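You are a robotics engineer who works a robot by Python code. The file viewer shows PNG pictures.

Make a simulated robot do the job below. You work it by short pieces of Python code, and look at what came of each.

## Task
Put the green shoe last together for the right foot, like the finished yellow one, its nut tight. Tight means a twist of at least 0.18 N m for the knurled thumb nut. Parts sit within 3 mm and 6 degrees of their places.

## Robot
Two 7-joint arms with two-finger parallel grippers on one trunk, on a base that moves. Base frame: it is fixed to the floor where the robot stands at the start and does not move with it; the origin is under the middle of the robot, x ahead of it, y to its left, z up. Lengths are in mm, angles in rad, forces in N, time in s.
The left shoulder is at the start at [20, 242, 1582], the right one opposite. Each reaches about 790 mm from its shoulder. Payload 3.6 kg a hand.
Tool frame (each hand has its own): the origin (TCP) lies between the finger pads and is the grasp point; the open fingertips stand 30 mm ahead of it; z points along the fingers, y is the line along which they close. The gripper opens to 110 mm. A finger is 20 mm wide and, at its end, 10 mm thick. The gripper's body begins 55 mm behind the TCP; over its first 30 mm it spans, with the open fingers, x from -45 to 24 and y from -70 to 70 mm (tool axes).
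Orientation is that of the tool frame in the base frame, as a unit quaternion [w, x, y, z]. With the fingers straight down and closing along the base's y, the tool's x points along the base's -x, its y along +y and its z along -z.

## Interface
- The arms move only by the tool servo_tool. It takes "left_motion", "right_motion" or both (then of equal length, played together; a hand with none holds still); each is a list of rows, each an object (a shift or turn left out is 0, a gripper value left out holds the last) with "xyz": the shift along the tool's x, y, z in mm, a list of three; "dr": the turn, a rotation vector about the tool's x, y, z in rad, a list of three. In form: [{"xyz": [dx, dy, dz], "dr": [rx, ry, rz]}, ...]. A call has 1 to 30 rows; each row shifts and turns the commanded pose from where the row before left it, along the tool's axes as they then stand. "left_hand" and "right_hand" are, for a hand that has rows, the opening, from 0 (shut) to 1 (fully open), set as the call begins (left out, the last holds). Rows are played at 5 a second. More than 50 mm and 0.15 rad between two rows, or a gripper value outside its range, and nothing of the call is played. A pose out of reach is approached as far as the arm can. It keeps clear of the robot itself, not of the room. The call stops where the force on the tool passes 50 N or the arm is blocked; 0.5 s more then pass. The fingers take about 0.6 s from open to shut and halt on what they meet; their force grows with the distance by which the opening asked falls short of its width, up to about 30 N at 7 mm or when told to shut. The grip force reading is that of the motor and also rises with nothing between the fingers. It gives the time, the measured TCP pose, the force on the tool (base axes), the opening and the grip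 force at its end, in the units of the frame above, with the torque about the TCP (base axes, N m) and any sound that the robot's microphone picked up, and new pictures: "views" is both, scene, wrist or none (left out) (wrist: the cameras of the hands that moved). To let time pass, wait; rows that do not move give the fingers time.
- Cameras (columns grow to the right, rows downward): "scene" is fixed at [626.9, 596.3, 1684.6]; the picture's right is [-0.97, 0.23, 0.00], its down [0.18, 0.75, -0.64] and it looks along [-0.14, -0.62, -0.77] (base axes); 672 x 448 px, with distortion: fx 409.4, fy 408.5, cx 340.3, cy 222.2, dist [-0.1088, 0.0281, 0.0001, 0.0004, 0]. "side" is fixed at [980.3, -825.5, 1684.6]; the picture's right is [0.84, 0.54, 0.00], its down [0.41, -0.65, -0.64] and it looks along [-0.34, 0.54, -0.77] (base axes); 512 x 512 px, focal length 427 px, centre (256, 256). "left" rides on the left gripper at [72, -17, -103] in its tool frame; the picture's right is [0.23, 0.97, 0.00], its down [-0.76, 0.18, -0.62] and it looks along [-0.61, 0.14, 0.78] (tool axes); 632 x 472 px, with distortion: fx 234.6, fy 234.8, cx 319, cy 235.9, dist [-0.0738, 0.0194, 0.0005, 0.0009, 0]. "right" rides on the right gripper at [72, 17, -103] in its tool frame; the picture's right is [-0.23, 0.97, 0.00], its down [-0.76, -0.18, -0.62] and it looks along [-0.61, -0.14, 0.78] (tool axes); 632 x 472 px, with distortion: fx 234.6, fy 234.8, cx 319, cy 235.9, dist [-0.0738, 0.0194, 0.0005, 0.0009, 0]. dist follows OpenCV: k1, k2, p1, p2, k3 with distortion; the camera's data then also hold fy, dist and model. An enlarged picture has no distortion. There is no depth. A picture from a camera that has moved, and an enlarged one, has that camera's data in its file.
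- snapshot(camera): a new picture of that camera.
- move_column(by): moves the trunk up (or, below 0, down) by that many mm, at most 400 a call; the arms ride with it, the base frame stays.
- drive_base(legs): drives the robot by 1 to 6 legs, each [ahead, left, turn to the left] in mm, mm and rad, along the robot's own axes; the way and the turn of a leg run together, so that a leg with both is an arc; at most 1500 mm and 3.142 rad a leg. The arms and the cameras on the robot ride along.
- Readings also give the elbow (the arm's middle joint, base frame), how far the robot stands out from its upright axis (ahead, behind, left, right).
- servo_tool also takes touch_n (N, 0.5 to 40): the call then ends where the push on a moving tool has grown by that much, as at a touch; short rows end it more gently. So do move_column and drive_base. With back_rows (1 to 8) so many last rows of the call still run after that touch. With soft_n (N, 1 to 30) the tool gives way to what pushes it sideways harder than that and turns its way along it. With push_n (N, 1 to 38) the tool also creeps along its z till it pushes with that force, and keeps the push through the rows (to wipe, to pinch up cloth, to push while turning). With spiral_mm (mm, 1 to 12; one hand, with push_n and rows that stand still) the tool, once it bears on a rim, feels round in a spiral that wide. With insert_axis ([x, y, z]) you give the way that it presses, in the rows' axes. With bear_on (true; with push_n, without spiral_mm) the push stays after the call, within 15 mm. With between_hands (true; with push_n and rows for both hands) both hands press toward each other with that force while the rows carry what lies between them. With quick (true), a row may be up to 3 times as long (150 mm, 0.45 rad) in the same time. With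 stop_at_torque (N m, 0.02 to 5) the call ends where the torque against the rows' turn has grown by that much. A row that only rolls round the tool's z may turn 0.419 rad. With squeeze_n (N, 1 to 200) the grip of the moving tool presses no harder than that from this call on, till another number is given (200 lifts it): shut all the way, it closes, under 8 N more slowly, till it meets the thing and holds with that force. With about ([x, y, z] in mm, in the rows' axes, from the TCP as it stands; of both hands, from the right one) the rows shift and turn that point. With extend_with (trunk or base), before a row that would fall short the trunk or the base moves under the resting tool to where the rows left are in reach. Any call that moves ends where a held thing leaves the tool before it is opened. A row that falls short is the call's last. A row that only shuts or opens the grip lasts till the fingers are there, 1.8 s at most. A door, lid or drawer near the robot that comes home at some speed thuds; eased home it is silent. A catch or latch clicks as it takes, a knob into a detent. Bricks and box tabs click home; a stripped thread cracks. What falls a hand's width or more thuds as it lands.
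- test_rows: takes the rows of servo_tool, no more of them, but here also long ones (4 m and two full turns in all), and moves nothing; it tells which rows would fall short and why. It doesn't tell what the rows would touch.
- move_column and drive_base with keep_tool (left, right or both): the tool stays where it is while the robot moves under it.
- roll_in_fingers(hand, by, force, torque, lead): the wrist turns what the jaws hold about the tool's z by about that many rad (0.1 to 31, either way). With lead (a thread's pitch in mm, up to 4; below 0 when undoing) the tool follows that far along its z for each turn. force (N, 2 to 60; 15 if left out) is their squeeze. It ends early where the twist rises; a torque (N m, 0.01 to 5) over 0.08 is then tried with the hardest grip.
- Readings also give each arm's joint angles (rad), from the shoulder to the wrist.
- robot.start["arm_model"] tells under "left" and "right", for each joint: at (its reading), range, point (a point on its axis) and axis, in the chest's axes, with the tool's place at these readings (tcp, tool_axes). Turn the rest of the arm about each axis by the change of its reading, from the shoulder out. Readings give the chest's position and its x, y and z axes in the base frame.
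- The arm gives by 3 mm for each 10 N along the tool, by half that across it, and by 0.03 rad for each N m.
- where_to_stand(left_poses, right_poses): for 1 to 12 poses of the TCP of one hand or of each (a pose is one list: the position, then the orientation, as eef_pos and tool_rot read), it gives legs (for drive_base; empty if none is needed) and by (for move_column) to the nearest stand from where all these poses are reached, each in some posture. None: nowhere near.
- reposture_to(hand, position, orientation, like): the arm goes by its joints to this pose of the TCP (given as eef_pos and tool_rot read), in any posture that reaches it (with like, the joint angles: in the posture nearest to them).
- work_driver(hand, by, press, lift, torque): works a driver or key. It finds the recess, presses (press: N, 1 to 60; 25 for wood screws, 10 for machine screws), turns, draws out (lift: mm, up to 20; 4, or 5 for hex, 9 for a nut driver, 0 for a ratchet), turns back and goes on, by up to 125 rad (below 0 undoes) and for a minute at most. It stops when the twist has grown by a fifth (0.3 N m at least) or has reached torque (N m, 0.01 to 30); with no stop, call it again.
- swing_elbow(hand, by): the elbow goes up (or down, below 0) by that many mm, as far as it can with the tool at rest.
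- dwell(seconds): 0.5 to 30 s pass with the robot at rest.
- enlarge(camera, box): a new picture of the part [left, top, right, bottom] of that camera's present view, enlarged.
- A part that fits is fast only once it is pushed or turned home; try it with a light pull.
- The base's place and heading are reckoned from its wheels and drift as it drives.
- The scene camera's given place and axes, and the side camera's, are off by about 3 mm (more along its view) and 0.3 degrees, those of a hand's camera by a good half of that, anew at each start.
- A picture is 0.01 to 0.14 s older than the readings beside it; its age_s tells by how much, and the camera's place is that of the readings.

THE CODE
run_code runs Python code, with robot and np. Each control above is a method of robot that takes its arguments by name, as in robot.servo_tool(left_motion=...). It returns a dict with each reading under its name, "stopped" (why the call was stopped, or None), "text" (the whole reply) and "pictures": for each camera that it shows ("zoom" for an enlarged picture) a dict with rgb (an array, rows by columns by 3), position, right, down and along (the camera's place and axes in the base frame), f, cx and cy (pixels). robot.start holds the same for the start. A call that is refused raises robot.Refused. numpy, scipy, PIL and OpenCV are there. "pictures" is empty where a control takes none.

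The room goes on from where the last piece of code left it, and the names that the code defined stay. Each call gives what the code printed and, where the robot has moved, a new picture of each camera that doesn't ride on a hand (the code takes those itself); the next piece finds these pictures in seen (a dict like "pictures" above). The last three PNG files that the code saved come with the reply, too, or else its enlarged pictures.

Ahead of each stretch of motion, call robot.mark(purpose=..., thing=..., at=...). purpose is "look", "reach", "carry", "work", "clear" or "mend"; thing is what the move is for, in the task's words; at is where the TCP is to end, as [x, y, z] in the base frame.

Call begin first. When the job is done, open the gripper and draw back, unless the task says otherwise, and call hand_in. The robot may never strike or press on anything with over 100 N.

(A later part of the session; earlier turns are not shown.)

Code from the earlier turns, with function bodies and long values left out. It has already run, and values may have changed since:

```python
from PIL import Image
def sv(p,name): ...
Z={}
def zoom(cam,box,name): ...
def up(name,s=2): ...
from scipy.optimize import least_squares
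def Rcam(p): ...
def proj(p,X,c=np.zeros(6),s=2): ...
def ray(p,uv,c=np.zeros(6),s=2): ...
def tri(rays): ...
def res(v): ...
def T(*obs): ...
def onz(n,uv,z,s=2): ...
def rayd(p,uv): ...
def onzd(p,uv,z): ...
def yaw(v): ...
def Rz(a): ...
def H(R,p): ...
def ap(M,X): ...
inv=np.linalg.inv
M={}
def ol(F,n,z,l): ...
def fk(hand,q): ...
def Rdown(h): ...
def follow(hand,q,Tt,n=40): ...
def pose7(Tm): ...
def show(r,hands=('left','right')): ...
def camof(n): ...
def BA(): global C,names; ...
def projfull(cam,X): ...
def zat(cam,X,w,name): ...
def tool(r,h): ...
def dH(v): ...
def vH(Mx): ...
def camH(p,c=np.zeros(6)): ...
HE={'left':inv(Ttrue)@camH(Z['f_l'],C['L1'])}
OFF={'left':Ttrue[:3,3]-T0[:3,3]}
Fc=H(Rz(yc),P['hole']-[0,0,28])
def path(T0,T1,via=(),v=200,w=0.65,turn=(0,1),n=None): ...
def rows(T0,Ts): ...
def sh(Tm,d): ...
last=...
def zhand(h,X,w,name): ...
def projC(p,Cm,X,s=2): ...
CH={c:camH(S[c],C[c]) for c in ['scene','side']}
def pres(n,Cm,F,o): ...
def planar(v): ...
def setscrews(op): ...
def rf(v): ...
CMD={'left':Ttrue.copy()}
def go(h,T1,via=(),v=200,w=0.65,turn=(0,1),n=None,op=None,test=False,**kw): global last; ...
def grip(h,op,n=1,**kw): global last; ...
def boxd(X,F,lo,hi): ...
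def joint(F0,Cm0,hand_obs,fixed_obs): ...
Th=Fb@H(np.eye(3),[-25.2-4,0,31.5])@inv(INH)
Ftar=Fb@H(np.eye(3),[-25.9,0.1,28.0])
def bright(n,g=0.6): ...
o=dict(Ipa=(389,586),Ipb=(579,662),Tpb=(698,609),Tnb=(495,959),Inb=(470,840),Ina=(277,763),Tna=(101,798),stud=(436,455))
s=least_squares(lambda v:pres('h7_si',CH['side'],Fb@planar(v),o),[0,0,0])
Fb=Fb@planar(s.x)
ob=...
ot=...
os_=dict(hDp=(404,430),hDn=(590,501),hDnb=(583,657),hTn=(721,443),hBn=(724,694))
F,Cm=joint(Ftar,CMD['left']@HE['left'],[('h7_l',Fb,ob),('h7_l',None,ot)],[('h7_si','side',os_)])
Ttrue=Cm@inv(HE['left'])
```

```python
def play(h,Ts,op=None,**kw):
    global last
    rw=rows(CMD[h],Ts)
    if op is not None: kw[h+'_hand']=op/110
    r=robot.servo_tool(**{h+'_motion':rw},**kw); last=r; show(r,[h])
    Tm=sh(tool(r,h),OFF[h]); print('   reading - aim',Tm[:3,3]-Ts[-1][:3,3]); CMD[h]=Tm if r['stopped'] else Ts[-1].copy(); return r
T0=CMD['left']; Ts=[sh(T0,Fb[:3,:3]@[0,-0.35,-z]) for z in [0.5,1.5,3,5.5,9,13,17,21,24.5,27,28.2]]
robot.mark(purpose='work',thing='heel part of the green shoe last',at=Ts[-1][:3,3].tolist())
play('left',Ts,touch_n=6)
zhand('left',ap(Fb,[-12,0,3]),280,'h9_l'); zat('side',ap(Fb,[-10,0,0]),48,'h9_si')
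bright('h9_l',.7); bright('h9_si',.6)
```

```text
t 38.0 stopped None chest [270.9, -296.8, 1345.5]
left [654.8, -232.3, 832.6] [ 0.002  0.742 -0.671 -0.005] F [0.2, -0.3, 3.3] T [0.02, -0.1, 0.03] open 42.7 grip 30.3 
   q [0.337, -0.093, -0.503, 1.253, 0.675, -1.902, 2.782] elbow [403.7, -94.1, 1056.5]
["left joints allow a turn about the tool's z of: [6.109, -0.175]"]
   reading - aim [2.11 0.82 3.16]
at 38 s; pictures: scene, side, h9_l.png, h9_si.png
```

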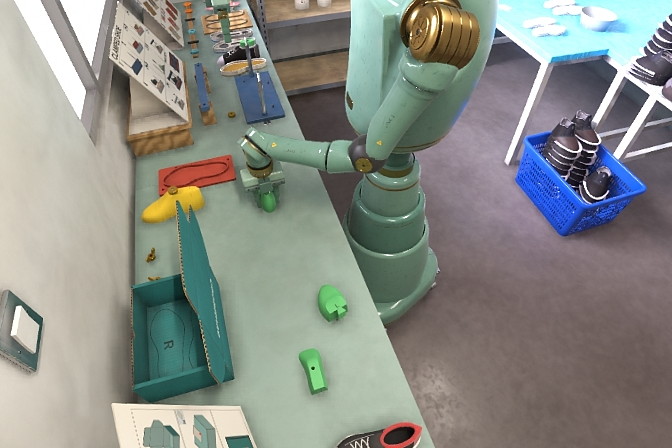

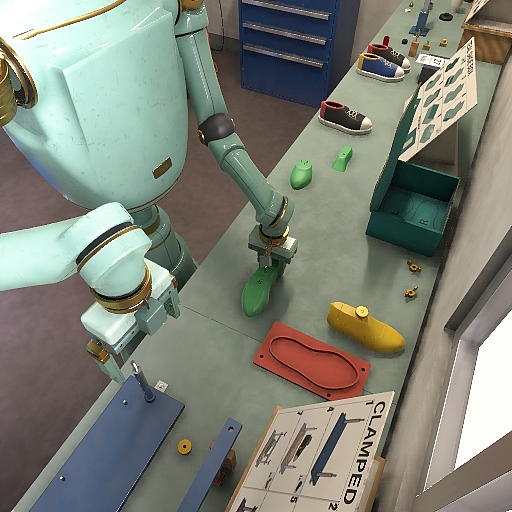

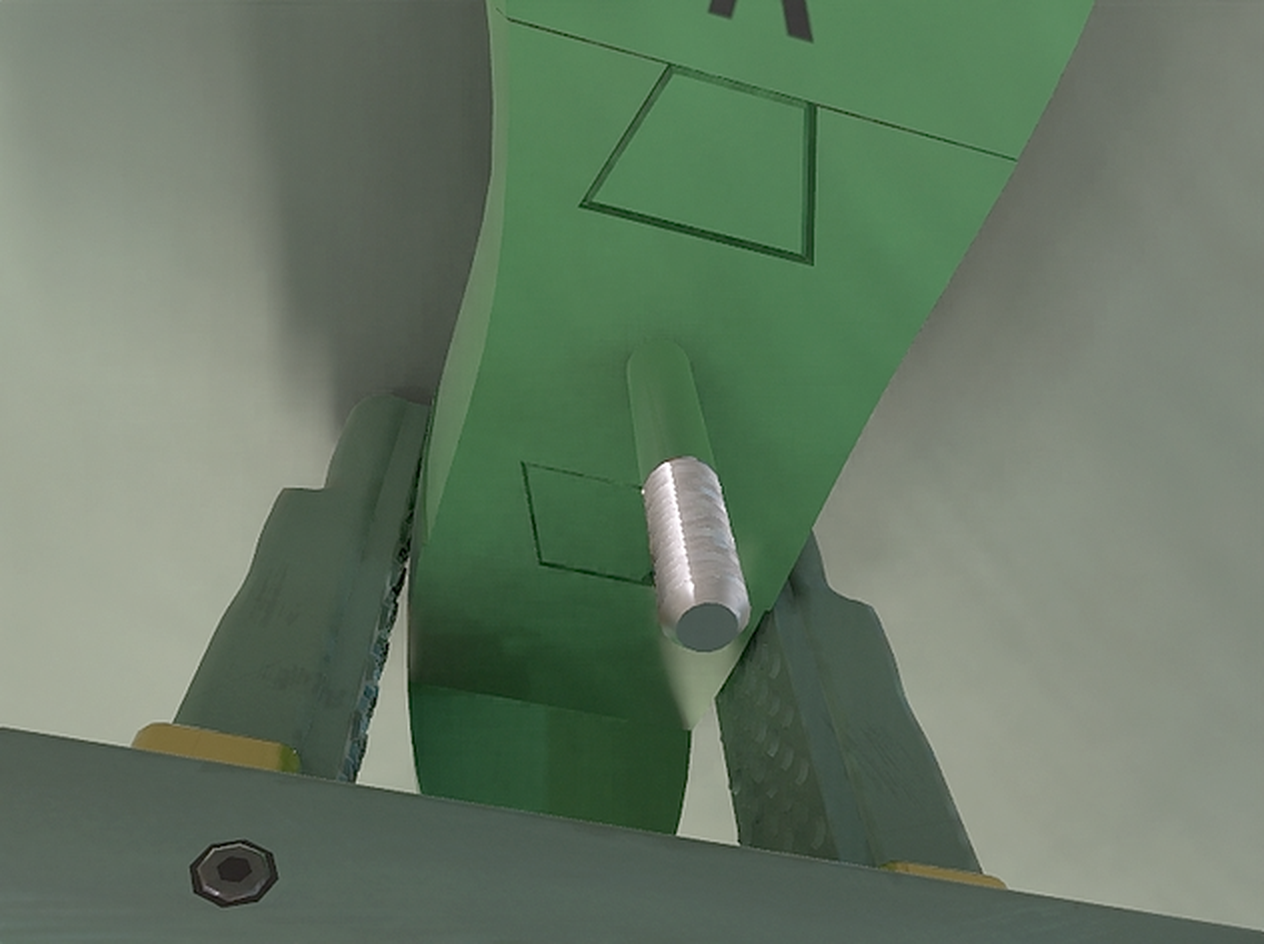

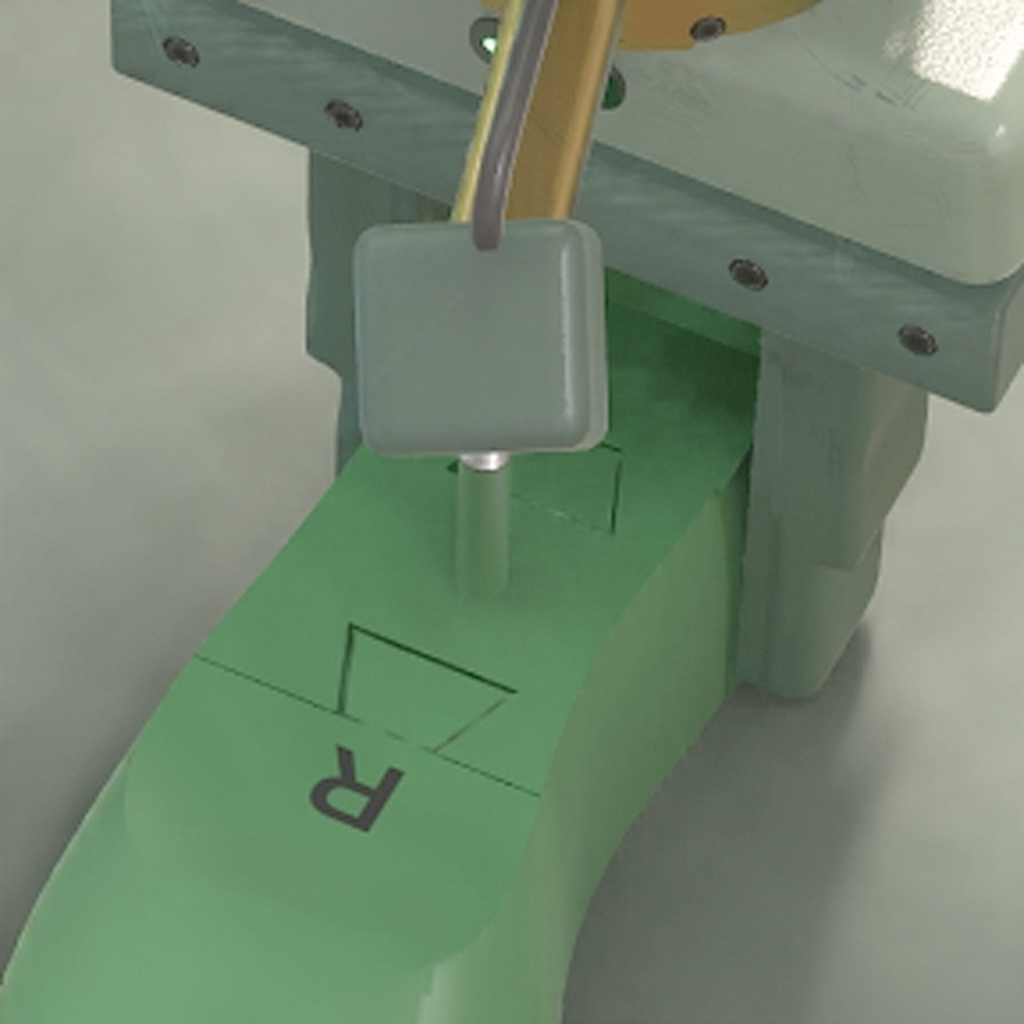

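```python
T5=Th@dH(np.r_[-2,-1.15,1.04,np.radians([.23,.17,.38])])
def setrail(a,b1,b2,c):
    for sx,nx in [(1,'f'),(-1,'b')]:
        for i,y in enumerate([-b2,-b1,b1,b2]): M['r%s%d'%(nx,i)]=np.array([sx*a,y,-c])
def rf(v):
    setrail(*v[6:]); Tt=T5@dH(v)
    return np.r_[pres('h5_si',CH['side'],Tt,dict(rf3=(199,57),rf2=(340,111),rf1=(692,248),rf0=(839,305))),pres('h5_sc',CH['scene'],Tt,dict(rb0=(354,348),rb1=(499,316),rb2=(847,239),rb3=(989,208))),v[:3]/.15,v[3:6]/.003]
s=least_squares(rf,np.r_[np.zeros(6),21,25,46,63]); rf(s.x); print(s.x,np.degrees(s.x[3:6]),s.fun.round(1))
robot.mark(purpose='clear',thing='heel part of the green shoe last',at=CMD['left'][:3,3].tolist())
grip('left',60)
CMD['left']=CMD['left']@dH(np.r_[-.5,-1,-.8,np.radians([0,.2,.3])])
Gc=H(Rdown(-5),[-10,-1.8,32.5]); Tg=Fc@Gc; Tg[2,3]=834.3; Ta=sh(Tg,[0,0,42]); p0=CMD['left'][:3,3]; p1=Ta[:3,3]
robot.mark(purpose='reach',thing='top cover of the green shoe last',at=Tg[:3,3].tolist())
via=[p0+[-1,10,45],p0+[-5,60,85],p1+[4,-50,25]]
go('left',Ta,via,turn=(.2,.95),v=230)
zhand('left',ap(Fc,[0,0,10]),240,'c1_l'); zat('scene',ap(Fc,[0,0,35]),126,'c1_sc'); zat('side',ap(Fb,[0,0,5]),56,'m3_si')
```

```text
[ 0.01  0.12  0.    0.   -0.   -0.   23.36 25.18 45.84 63.67] [ 0.14 -0.03 -0.1 ] [-0.4 -0.4  0.   0.4 -0.1 -0.1  0.3  0.  -0.  -0.2 -0.2 -0.   0.1  0.3 -0.8  0.2  0.   0.8  0.   0.8 -0.2 -0.6]
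t 39.0 stopped None chest [271.3, -296.9, 1345.4]
left [655.4, -232.1, 832.7] [ 0.002  0.741 -0.672 -0.007] F [0.1, -0.6, -0.1] T [-0.03, -0.01, -0.01] open 59.6 grip 0.1 
   q [0.34, -0.094, -0.501, 1.246, 0.677, -1.904, 2.78] elbow [404.3, -98.8, 1055.6]
["left joints allow a turn about the tool's z of: [6.109, -0.175]"]
t 42.5 stopped None chest [271.3, -296.5, 1345.4]
left [609.6, 294.1, 876.7] [-0.001  0.716 -0.698  0.   ] F [-1.2, -0.2, 1.0] T [-0.01, -0.01, 0.02] open 59.6 grip 0.1 
   q [0.271, 0.604, 0.34, 1.056, 1.044, -1.841, 1.623] elbow [367.1, 130.5, 1106.3]
["left joints allow a turn about the tool's z of: [4.712, -2.443]"]
   rows 15 reading - aim [-5.62  0.97  3.9 ] [ 0.08 -0.08 -0.69]
at 42 s; pictures: scene, side, c1_l.png, c1_sc.png, m3_si.png
```

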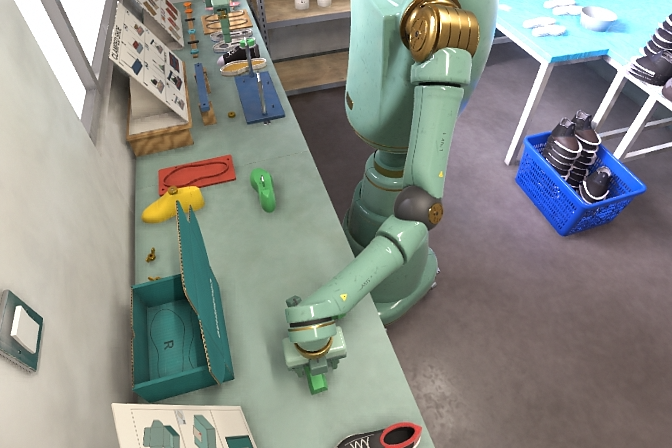

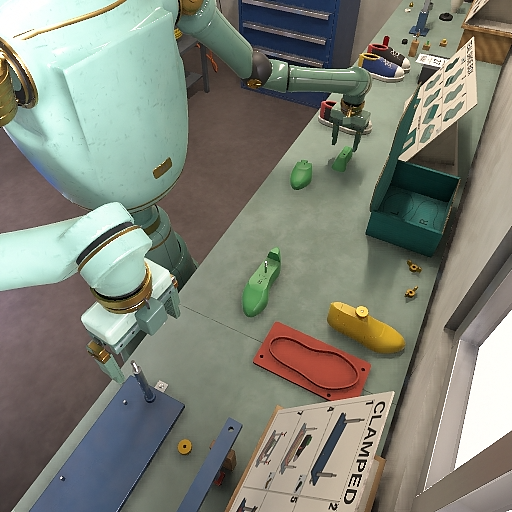

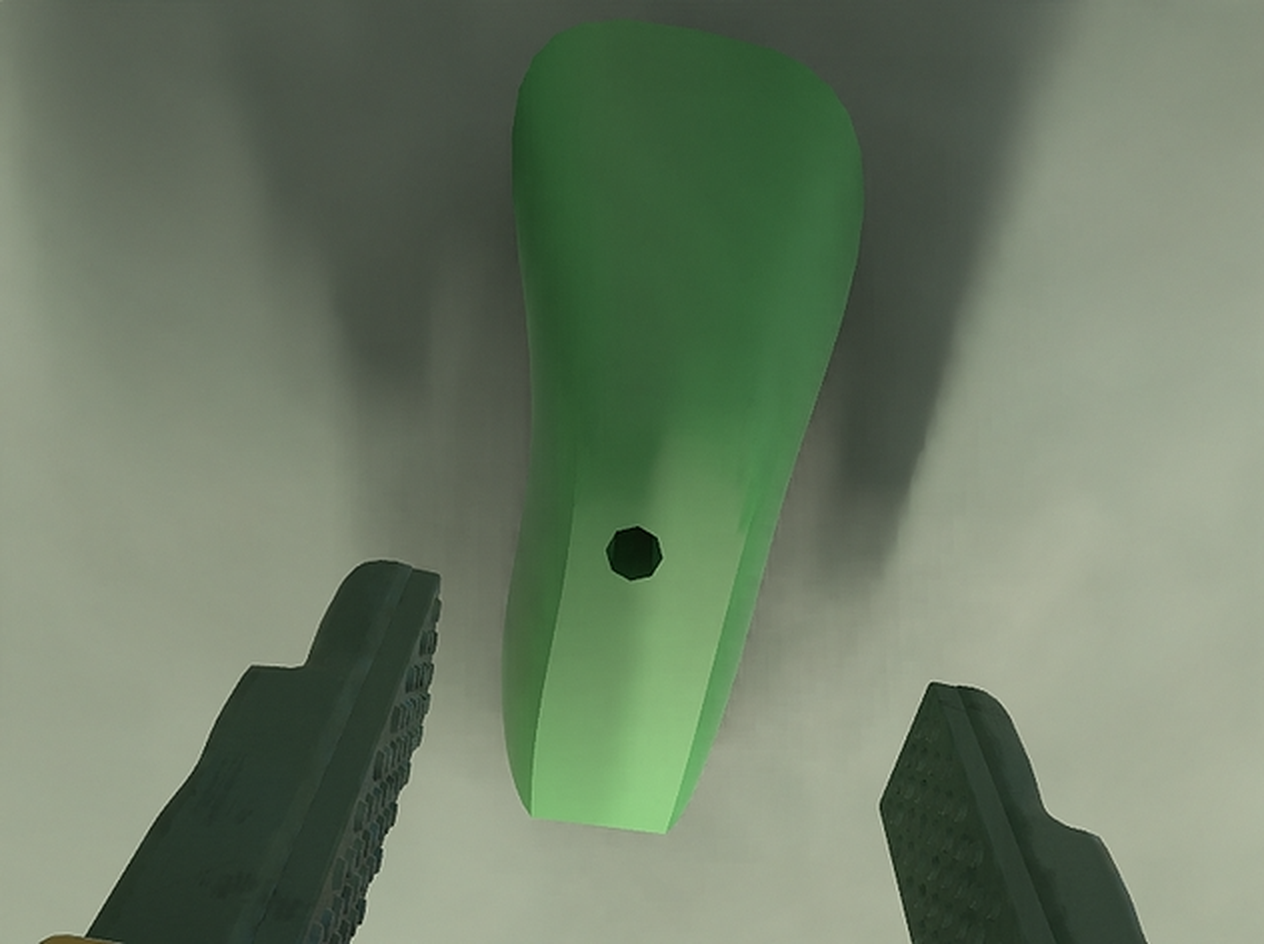

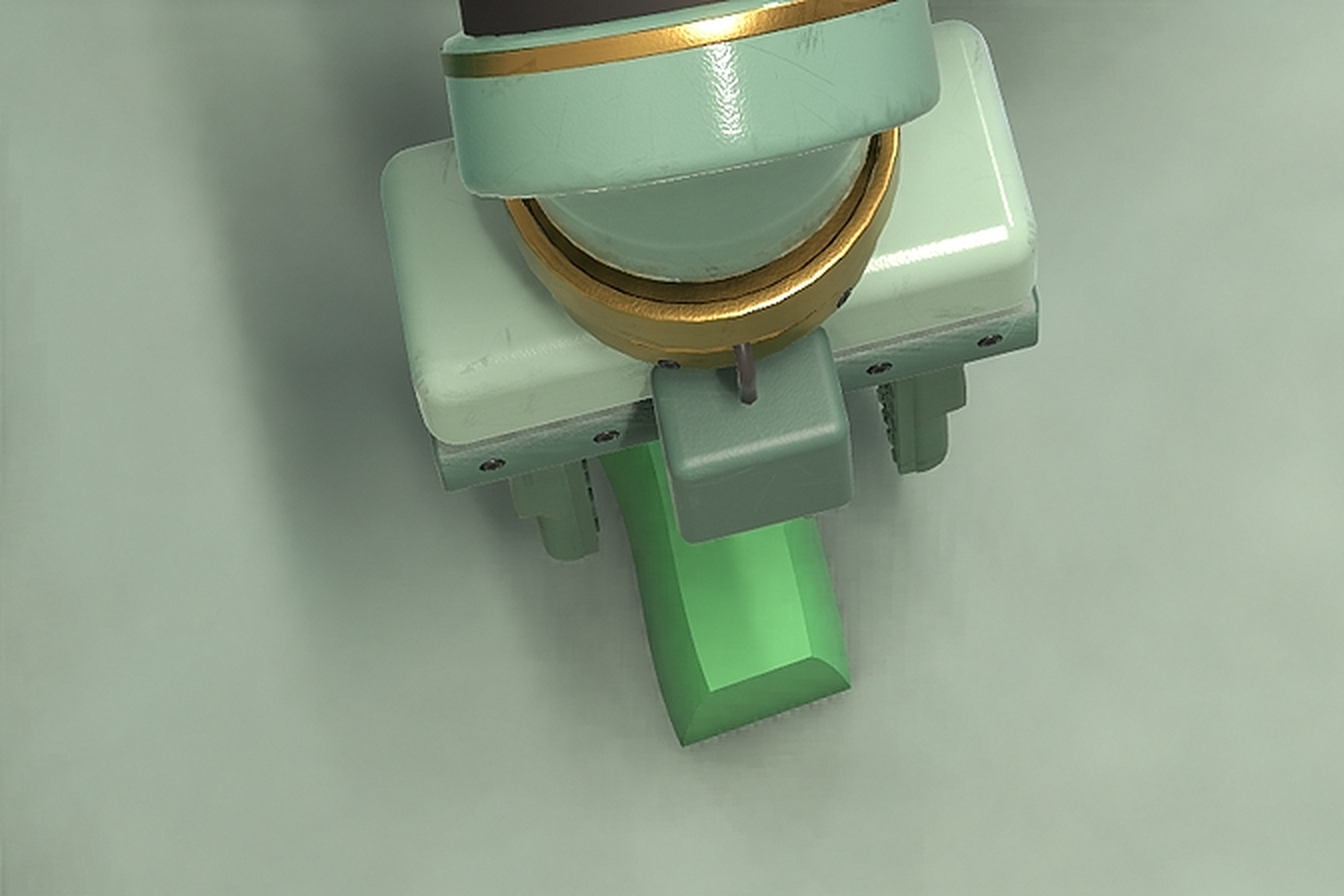

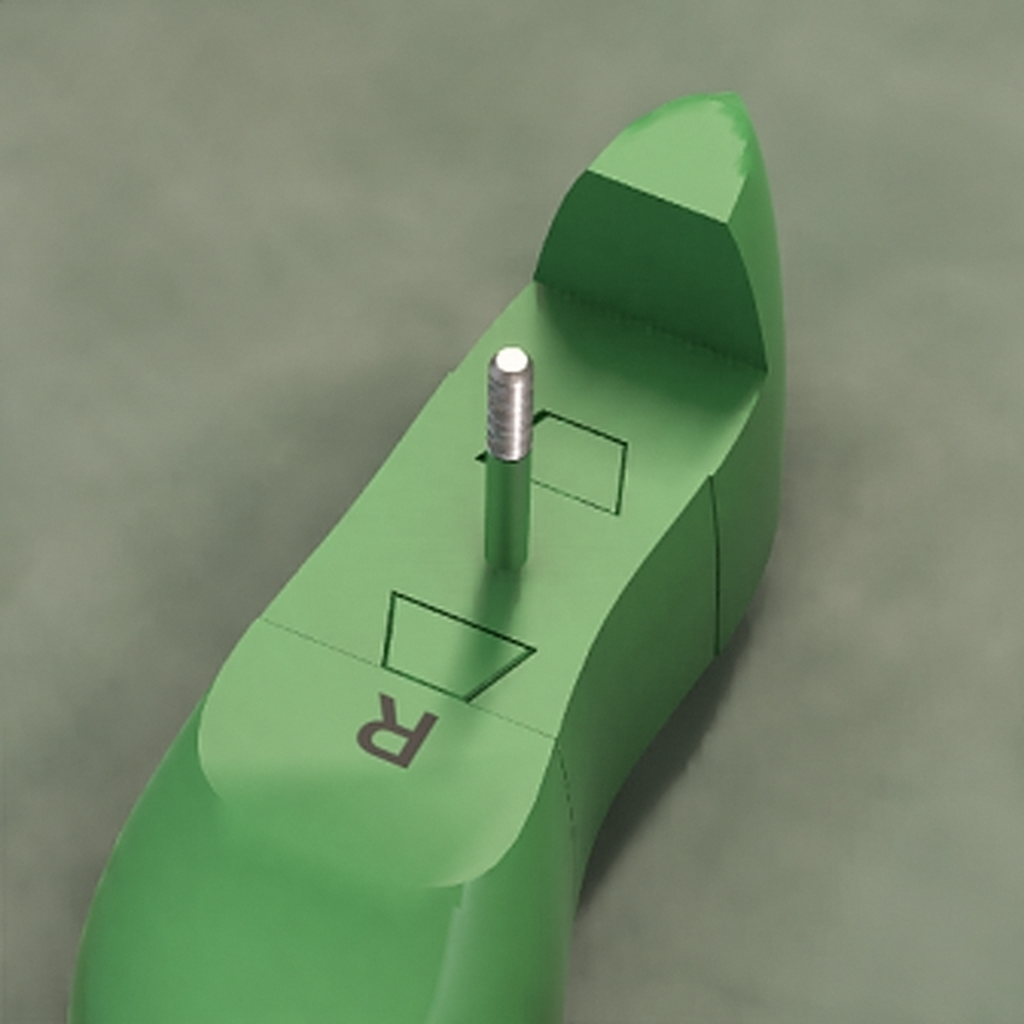

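```python
o=dict(Tpa=(450,371),Mpa=(544,409),Ipa=(475,459),Ipb=(619,516),Mpb=(629,443),Tpb=(710,475),Tnb=(556,738),Inb=(537,649),Ina=(393,591),Tna=(260,618),stud=(511,359))
s=least_squares(lambda v:pres('m3_si',CH['side'],Fb@planar(v),o),[0,0,0]); print('block',s.x,s.fun.round(1)); Fb=Fb@planar(s.x); print(vH(Fb))
o=dict(hUp=(588,169),hUn=(727,224),hSp=(534,281),hSn=(767,373))
s=least_squares(lambda v:pres('m3_si',CH['side'],Fb@planar(v),o),[-25,0,0]); print('heel',s.x,s.fun.round(1)); Fh=Fb@planar(s.x)
M['cBb']=np.array([-44.7,17.8,0]); M['cBa']=np.array([-44.7,-18.3,0]); M['cUa']=np.array([-44.75,-10.6,28]); M['cUb']=np.array([-44.75,10.3,28])
print('cover check',pres('c1_sc',CH['scene'],Fc,dict(cUb=(710,691),cUa=(810,656),cBb=(683,746),cBa=(851,687))))
o2=dict(hole=(634.5,553),cUb=(532,818),cUa=(667,834))
s=least_squares(lambda v:np.r_[pres('c1_l',CMD['left']@dH(v)@HE['left'],Fc,o2),pres('c1_sc',CH['scene'],CMD['left']@dH(v),dict(rb0=(492,465),rb1=(606,437),rb2=(878,369),rb3=(989,341)))],np.zeros(6)); print(s.fun.round(1),vH(dH(s.x)))
Ttrue=CMD['left']@dH(s.x); print('off',Ttrue[:3,3]-tool(last,'left')[:3,3], vH(inv(tool(last,'left'))@Ttrue)[3:])
```

```text
block [-0.03  0.27 -0.05] [ 0.2  1.1 -0.9 -0.1  0.5 -0.1  0.4  0.4 -0.5 -0.3 -0.5 -0.2  0.6  0.3  0.6  0.6 -0.8 -0.5 -0.5 -1.4  0.9  0.3]
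[ 656.25 -269.53  842.07    0.      0.    -84.7 ]
heel [-24.69   0.46  -0.44] [-0.   0.4 -0.2 -0.1 -0.6 -0.7  0.8  0.3]
cover check [ 0.45  0.04  0.87  0.08 -0.79  1.    0.19  0.77]
[ 1.2 -0.3 -0.4 -0.3 -1.3  0.6 -0.2 -0.5 -0.5 -0.5  0.5  0.1 -0.2  0.9] [-0.07  5.22 -1.49  0.1  -0.6  -0.3 ]
off [-1.6  -1.97  1.09] [ 0.02 -0.52  0.39]
at 42 s; pictures: none, as the robot has not moved
```

```python
OFF['left']=np.array([-2.0,-1.8,2.0])
CMD['left']=H(tool(last,'left')[:3,:3],Ttrue[:3,3]+[0.6,0,-0.3])
go('left',Tg,via=[Tg[:3,3]+[0,0,25]],v=90)
zhand('left',ap(Fc,[-5,0,14]),260,'c2_l'); zat('scene',ap(Fc,[0,0,35]),108,'c2_sc')
```

```text
t 43.8 stopped None chest [271.4, -296.6, 1345.4]
left [613.9, 292.9, 832.4] [ 0.     0.712 -0.702 -0.001] F [1.1, -1.1, 0.6] T [-0.02, -0.03, 0.04] open 59.6 grip 0.0 
   q [0.361, 0.597, 0.258, 0.808, 0.939, -1.602, 1.466] elbow [396.6, 127.7, 1108.7]
["left joints allow a turn about the tool's z of: [4.538, -2.269]"]
   rows 5 reading - aim [-1.32 -1.03  0.1 ] [-0.08 -0.08 -0.04]
at 44 s; pictures: scene, side, c2_l.png, c2_sc.png
```

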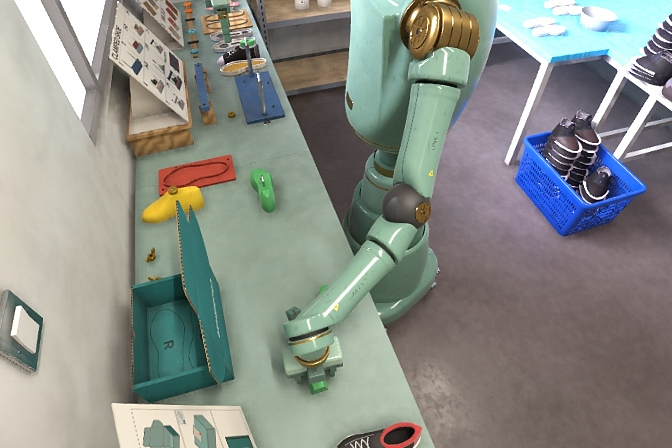

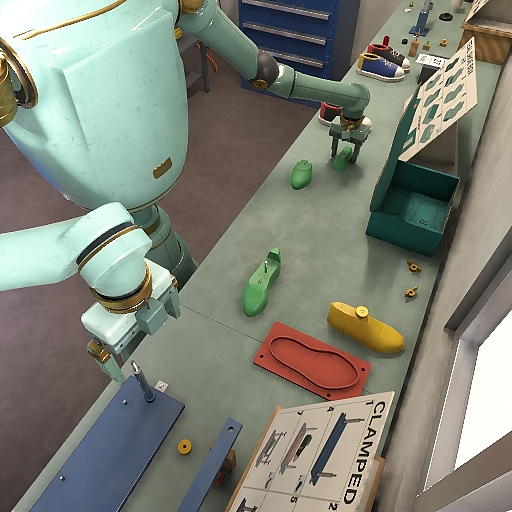

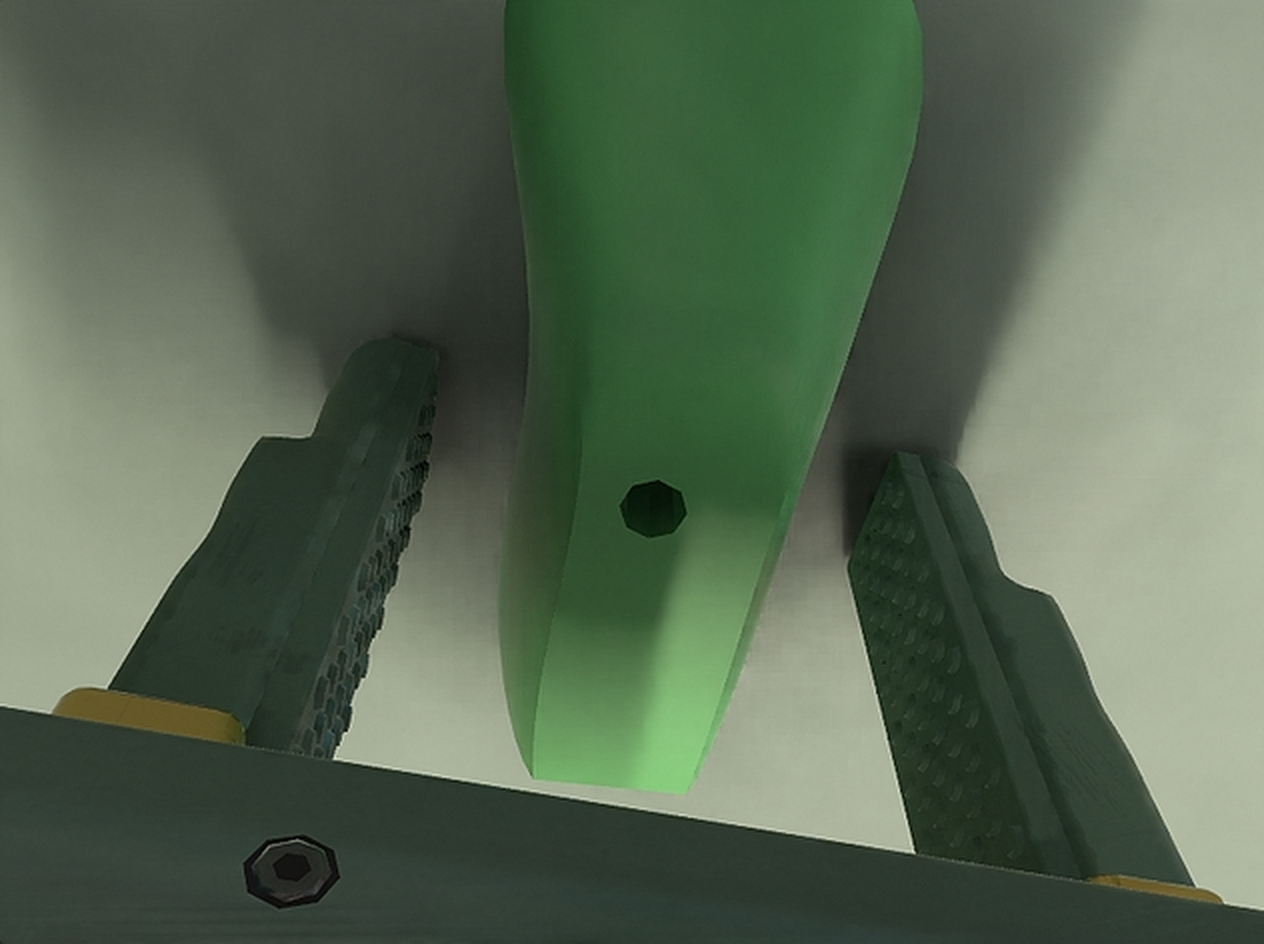

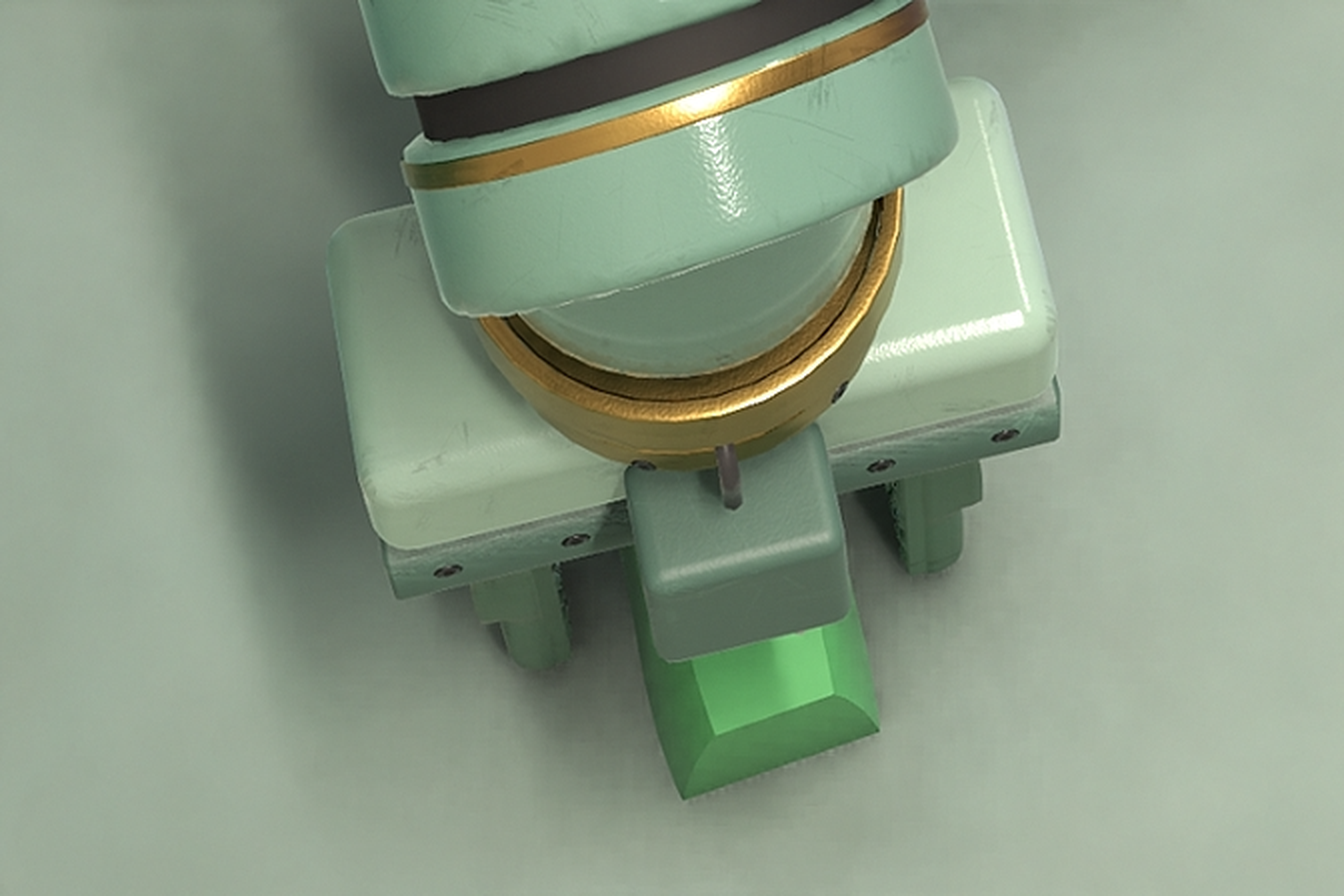

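```python
o2=dict(hole=(653.5,508.5),cUb=(533,779),cUa=(686,795))
s=least_squares(lambda v:np.r_[pres('c2_l',CMD['left']@dH(v)@HE['left'],Fc,o2),pres('c2_sc',CH['scene'],CMD['left']@dH(v),dict(rb0=(447,571),rb1=(575,540),rb2=(881,465),rb3=(1005,435)))],np.zeros(6)); print(s.fun.round(1),vH(dH(s.x)))
Ttrue=CMD['left']@dH(s.x)
grip('left',0)
zhand('left',ap(Fc,[5,0,14]),280,'c3_l'); zat('scene',ap(Fc,[-25,0,35]),96,'c3_sc'); zat('side',ap(Fc,[0,0,35]),56,'c3_si')
```

```text
[ 0.9  0.7  0.3 -0.  -1.7 -0.7  0.5 -0.5 -0.2 -0.3 -0.1  0.6 -0.3  0.6] [ 1.37 -0.49 -0.96  0.    0.14  0.16]
t 44.7 stopped None chest [271.2, -296.7, 1345.4]
left [613.6, 293.0, 831.9] [ 0.     0.712 -0.702 -0.002] F [-1.0, 0.4, 0.4] T [-0.05, 0.05, 0.01] open 39.7 grip 29.9 
   q [0.365, 0.597, 0.257, 0.799, 0.937, -1.6, 1.464] elbow [394.9, 129.8, 1113.6]
["left joints allow a turn about the tool's z of: [4.538, -2.269]"]
at 45 s; pictures: scene, side, c3_l.png, c3_sc.png, c3_si.png
```

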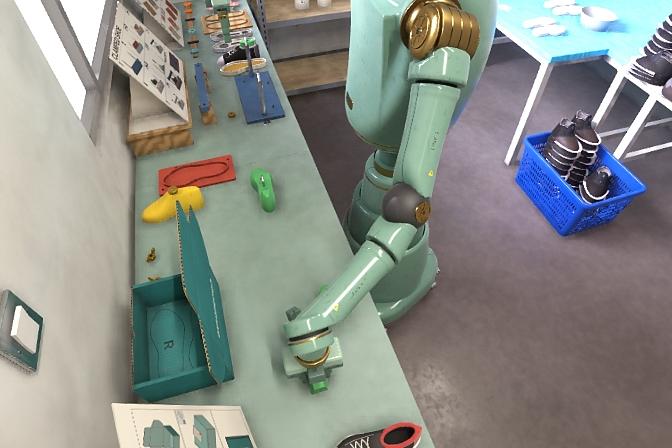

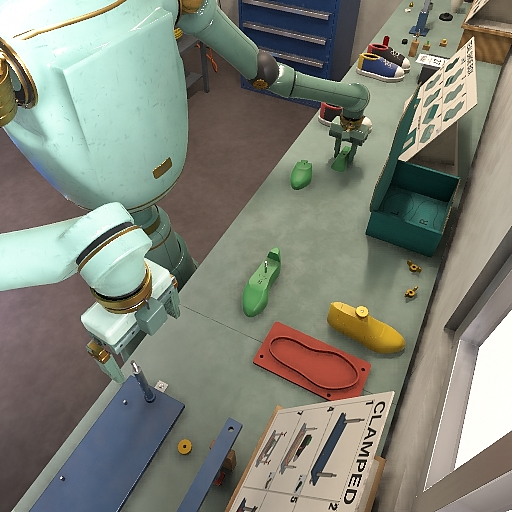

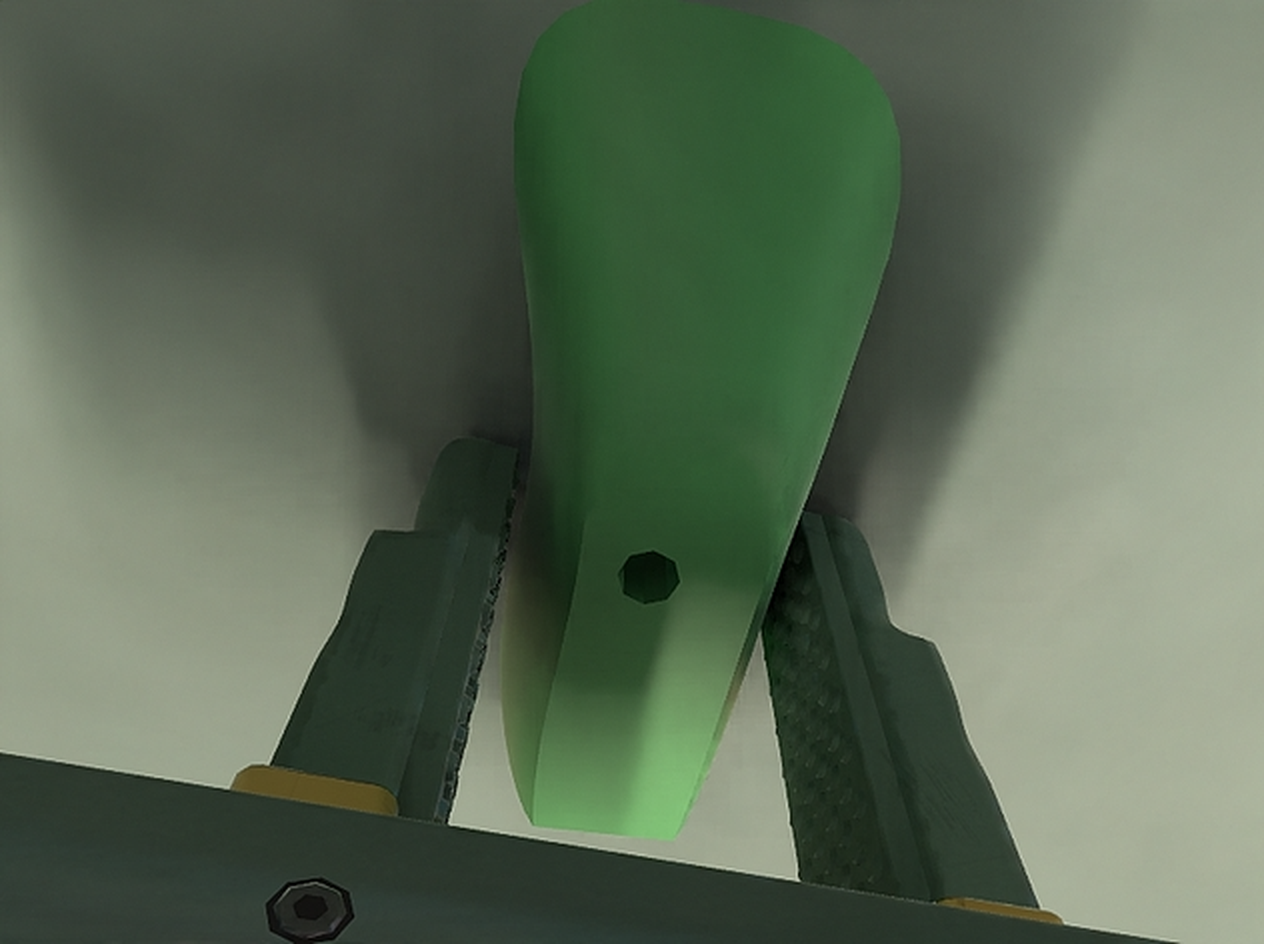

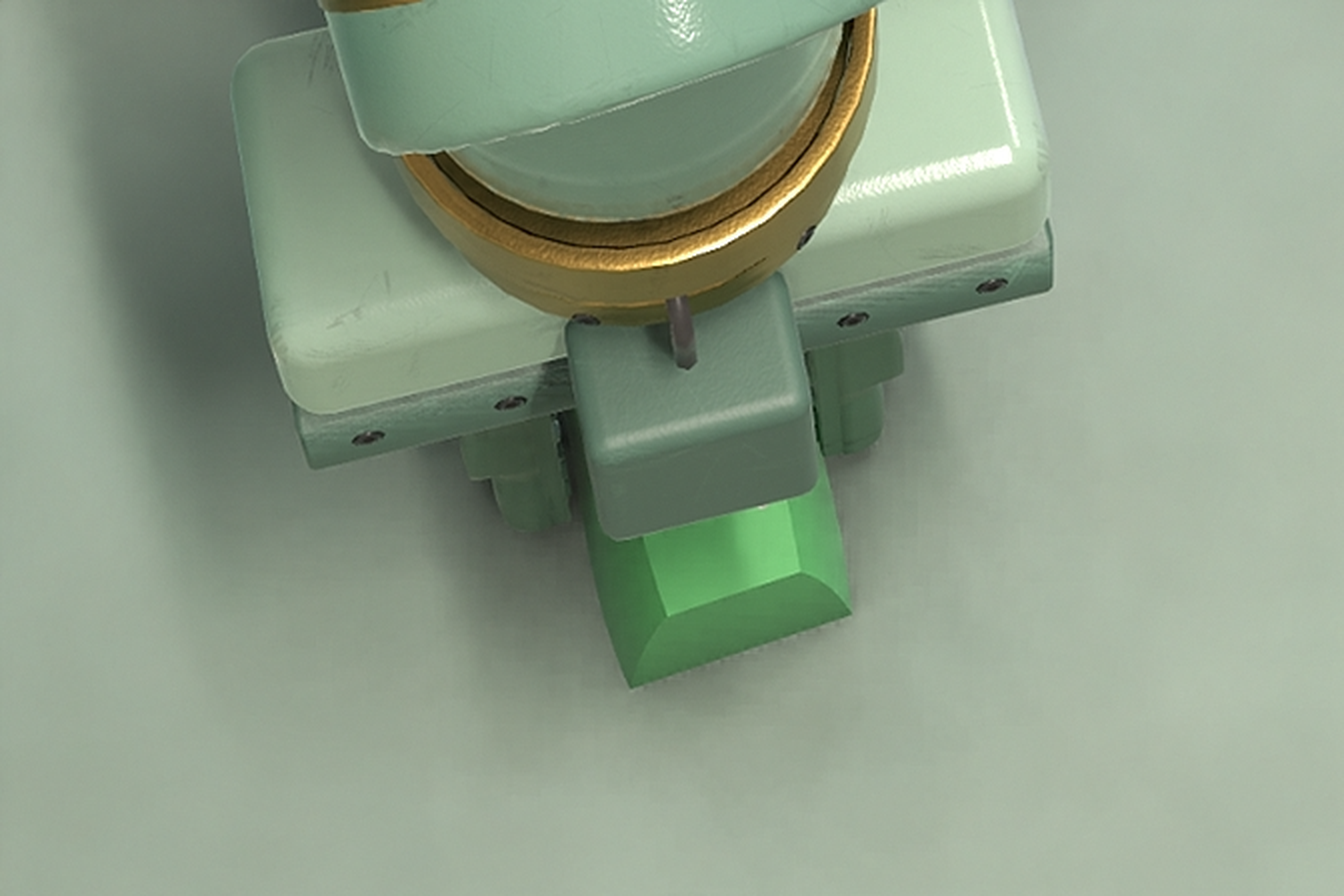

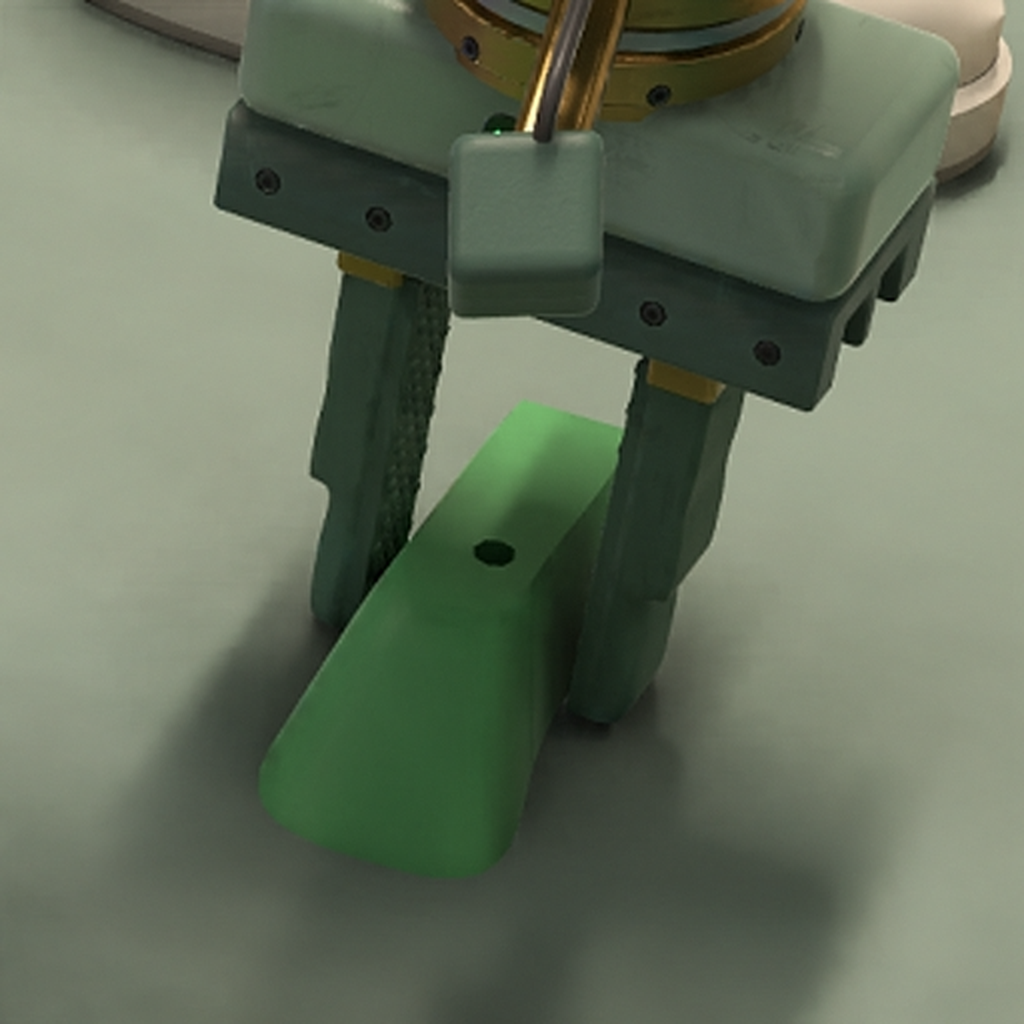

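```python
def joint2(T0,F0,obs,h='left',prior=None):
    """obs: (pic, cam, what, points); what: 'tool','part' or a frame"""
    def rf(v):
        Tt=T0@dH(v[:6]); F=F0@dH(v[6:]); out=[]
        for n,c,w,o in obs:
            Fx=w if not isinstance(w,str) else Tt if w=='tool' else F
            out.append(pres(n,Tt@HE[h] if c==h else CH[c],Fx,o))
        if prior is not None: out.append(vH(inv(prior[0])@inv(Tt)@F)/prior[1])
        return np.concatenate(out)
    s=least_squares(rf,np.zeros(12),loss='soft_l1',f_scale=1.5,x_scale=[1,1,1,.01,.01,.01]*2); print('res',s.fun.round(1))
    sd=np.sqrt(np.diag(np.linalg.pinv(s.jac.T@s.jac)))[6:]; print('sd',sd[:3],np.degrees(sd[3:]))
    return T0@dH(s.x[:6]),F0@dH(s.x[6:])
Ttrue,F=joint2(Ttrue,Fc,[('c3_l','left','part',dict(hole=(649,577),cUb=(532,826),cUa=(675,841))),
 ('c3_sc','scene','part',dict(cUb=(667,616),cUa=(800,571),cBb=(630,689),cBa=(852,613))),('c3_sc','scene','tool',dict(rb0=(368,438),rb1=(511,403),rb2=(852,319),rb3=(991,285))),
 ('c3_si','side','part',dict(hole=(494,552),cUa=(520,401))),('c3_si','side','tool',dict(rf3=(267,181),rf2=(377,219),rf1=(652,313),rf0=(767,353)))])
INH=inv(Ttrue)@F; print(vH(inv(Fc)@F),vH(inv(CMD['left'])@Ttrue))
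Th=Fb@H(np.eye(3),[0,0,50])@inv(INH); p0=CMD['left'][:3,3]; p1=Th[:3,3]
via=[p0+[0,0,50],p0+[10,-160,92],p1+[-3,45,12]]
go('left',Th,via,v=190,test=True)
```

```text
res [-0.1  0.5  1.1  0.2 -2.3 -0.7  1.8 -0.9  0.4  0.2  0.3 -1.2 -0.1  0.4  0.3 -1.1 -0.2 -0.7  1.4  0.3  1.1  0.7  0.5  1.3  2.9 -0.4  1.1  0.2  1.6
  0.2  0.7  0.5  0.2 -0.1]
sd [0.12 0.18 0.19] [0.3  0.22 0.18]
[ 0.35 -0.7   0.11  0.42 -0.1  -0.6 ] [ 1.01 -0.08 -0.29 -0.16 -0.05  0.2 ]
TEST 18 every row is in reach
[[ 613.3   290.73  846.99  -89.23]
 [ 614.09  278.17  871.01  -89.23]
 [ 615.93  248.76  892.21  -89.24]
 [ 618.07  214.52  904.66  -89.24]
 [ 620.41  178.94  912.59  -89.25]
 [ 622.96  142.93  918.26  -89.25]
 [ 625.64  106.73  922.48  -89.26]
 [ 628.42   70.44  925.66  -89.26]
 [ 631.26   34.08  928.06  -89.27]
 [ 634.15   -2.3   929.85  -89.27]
 [ 637.09  -38.7   931.13  -89.28]
 [ 640.04  -75.11  932.03  -89.28]
 [ 642.97 -111.54  932.56  -89.29]
 [ 645.88 -147.96  932.58  -89.29]
 [ 648.75 -184.38  931.86  -89.3 ]
 [ 651.56 -220.76  929.89  -89.3 ]
 [ 653.57 -247.91  926.74  -89.3 ]
 [ 654.43 -260.39  924.13  -89.3 ]]
at 45 s; pictures: scene, side
```

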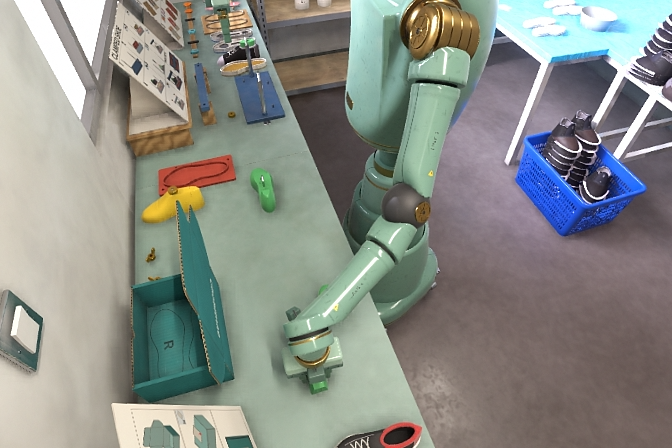

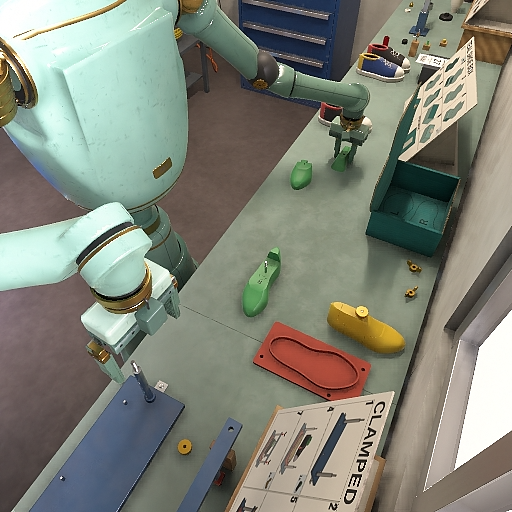

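```python
robot.mark(purpose='carry',thing='top cover of the green shoe last',at=(Fb@inv(INH))[:3,3].tolist())
via=[p0+[0,0,50],p0+[10,-160,95],p1+[-3,40,15]]
go('left',Th,via,v=190)
zhand('left',ap(Fb,[12,0,40]),340,'c4_l'); zat('scene',ap(Fb,[-20,0,70]),96,'c4_sc'); zat('side',ap(Fb,[5,0,75]),76,'c4_si'); bright('c4_si',.7); bright('c4_l',.7)
```

```text
t 48.8 stopped None chest [271.4, -296.8, 1345.4]
left [655.3, -261.9, 920.1] [ 0.002  0.712 -0.702 -0.003] F [-0.2, 0.3, -0.8] T [0.01, 0.01, -0.01] open 39.3 grip 29.8 
   q [0.374, -0.147, -0.527, 1.482, 0.916, -2.34, 3.002] elbow [411.2, -109.6, 1062.8]
["left joints allow a turn about the tool's z of: [6.283, 0.0]"]
   rows 18 reading - aim [-1.13 -3.31 -2.03] [ 0.18  0.03 -0.11]
at 49 s; pictures: scene, side, c4_sc.png, c4_si.png, c4_l.png
```

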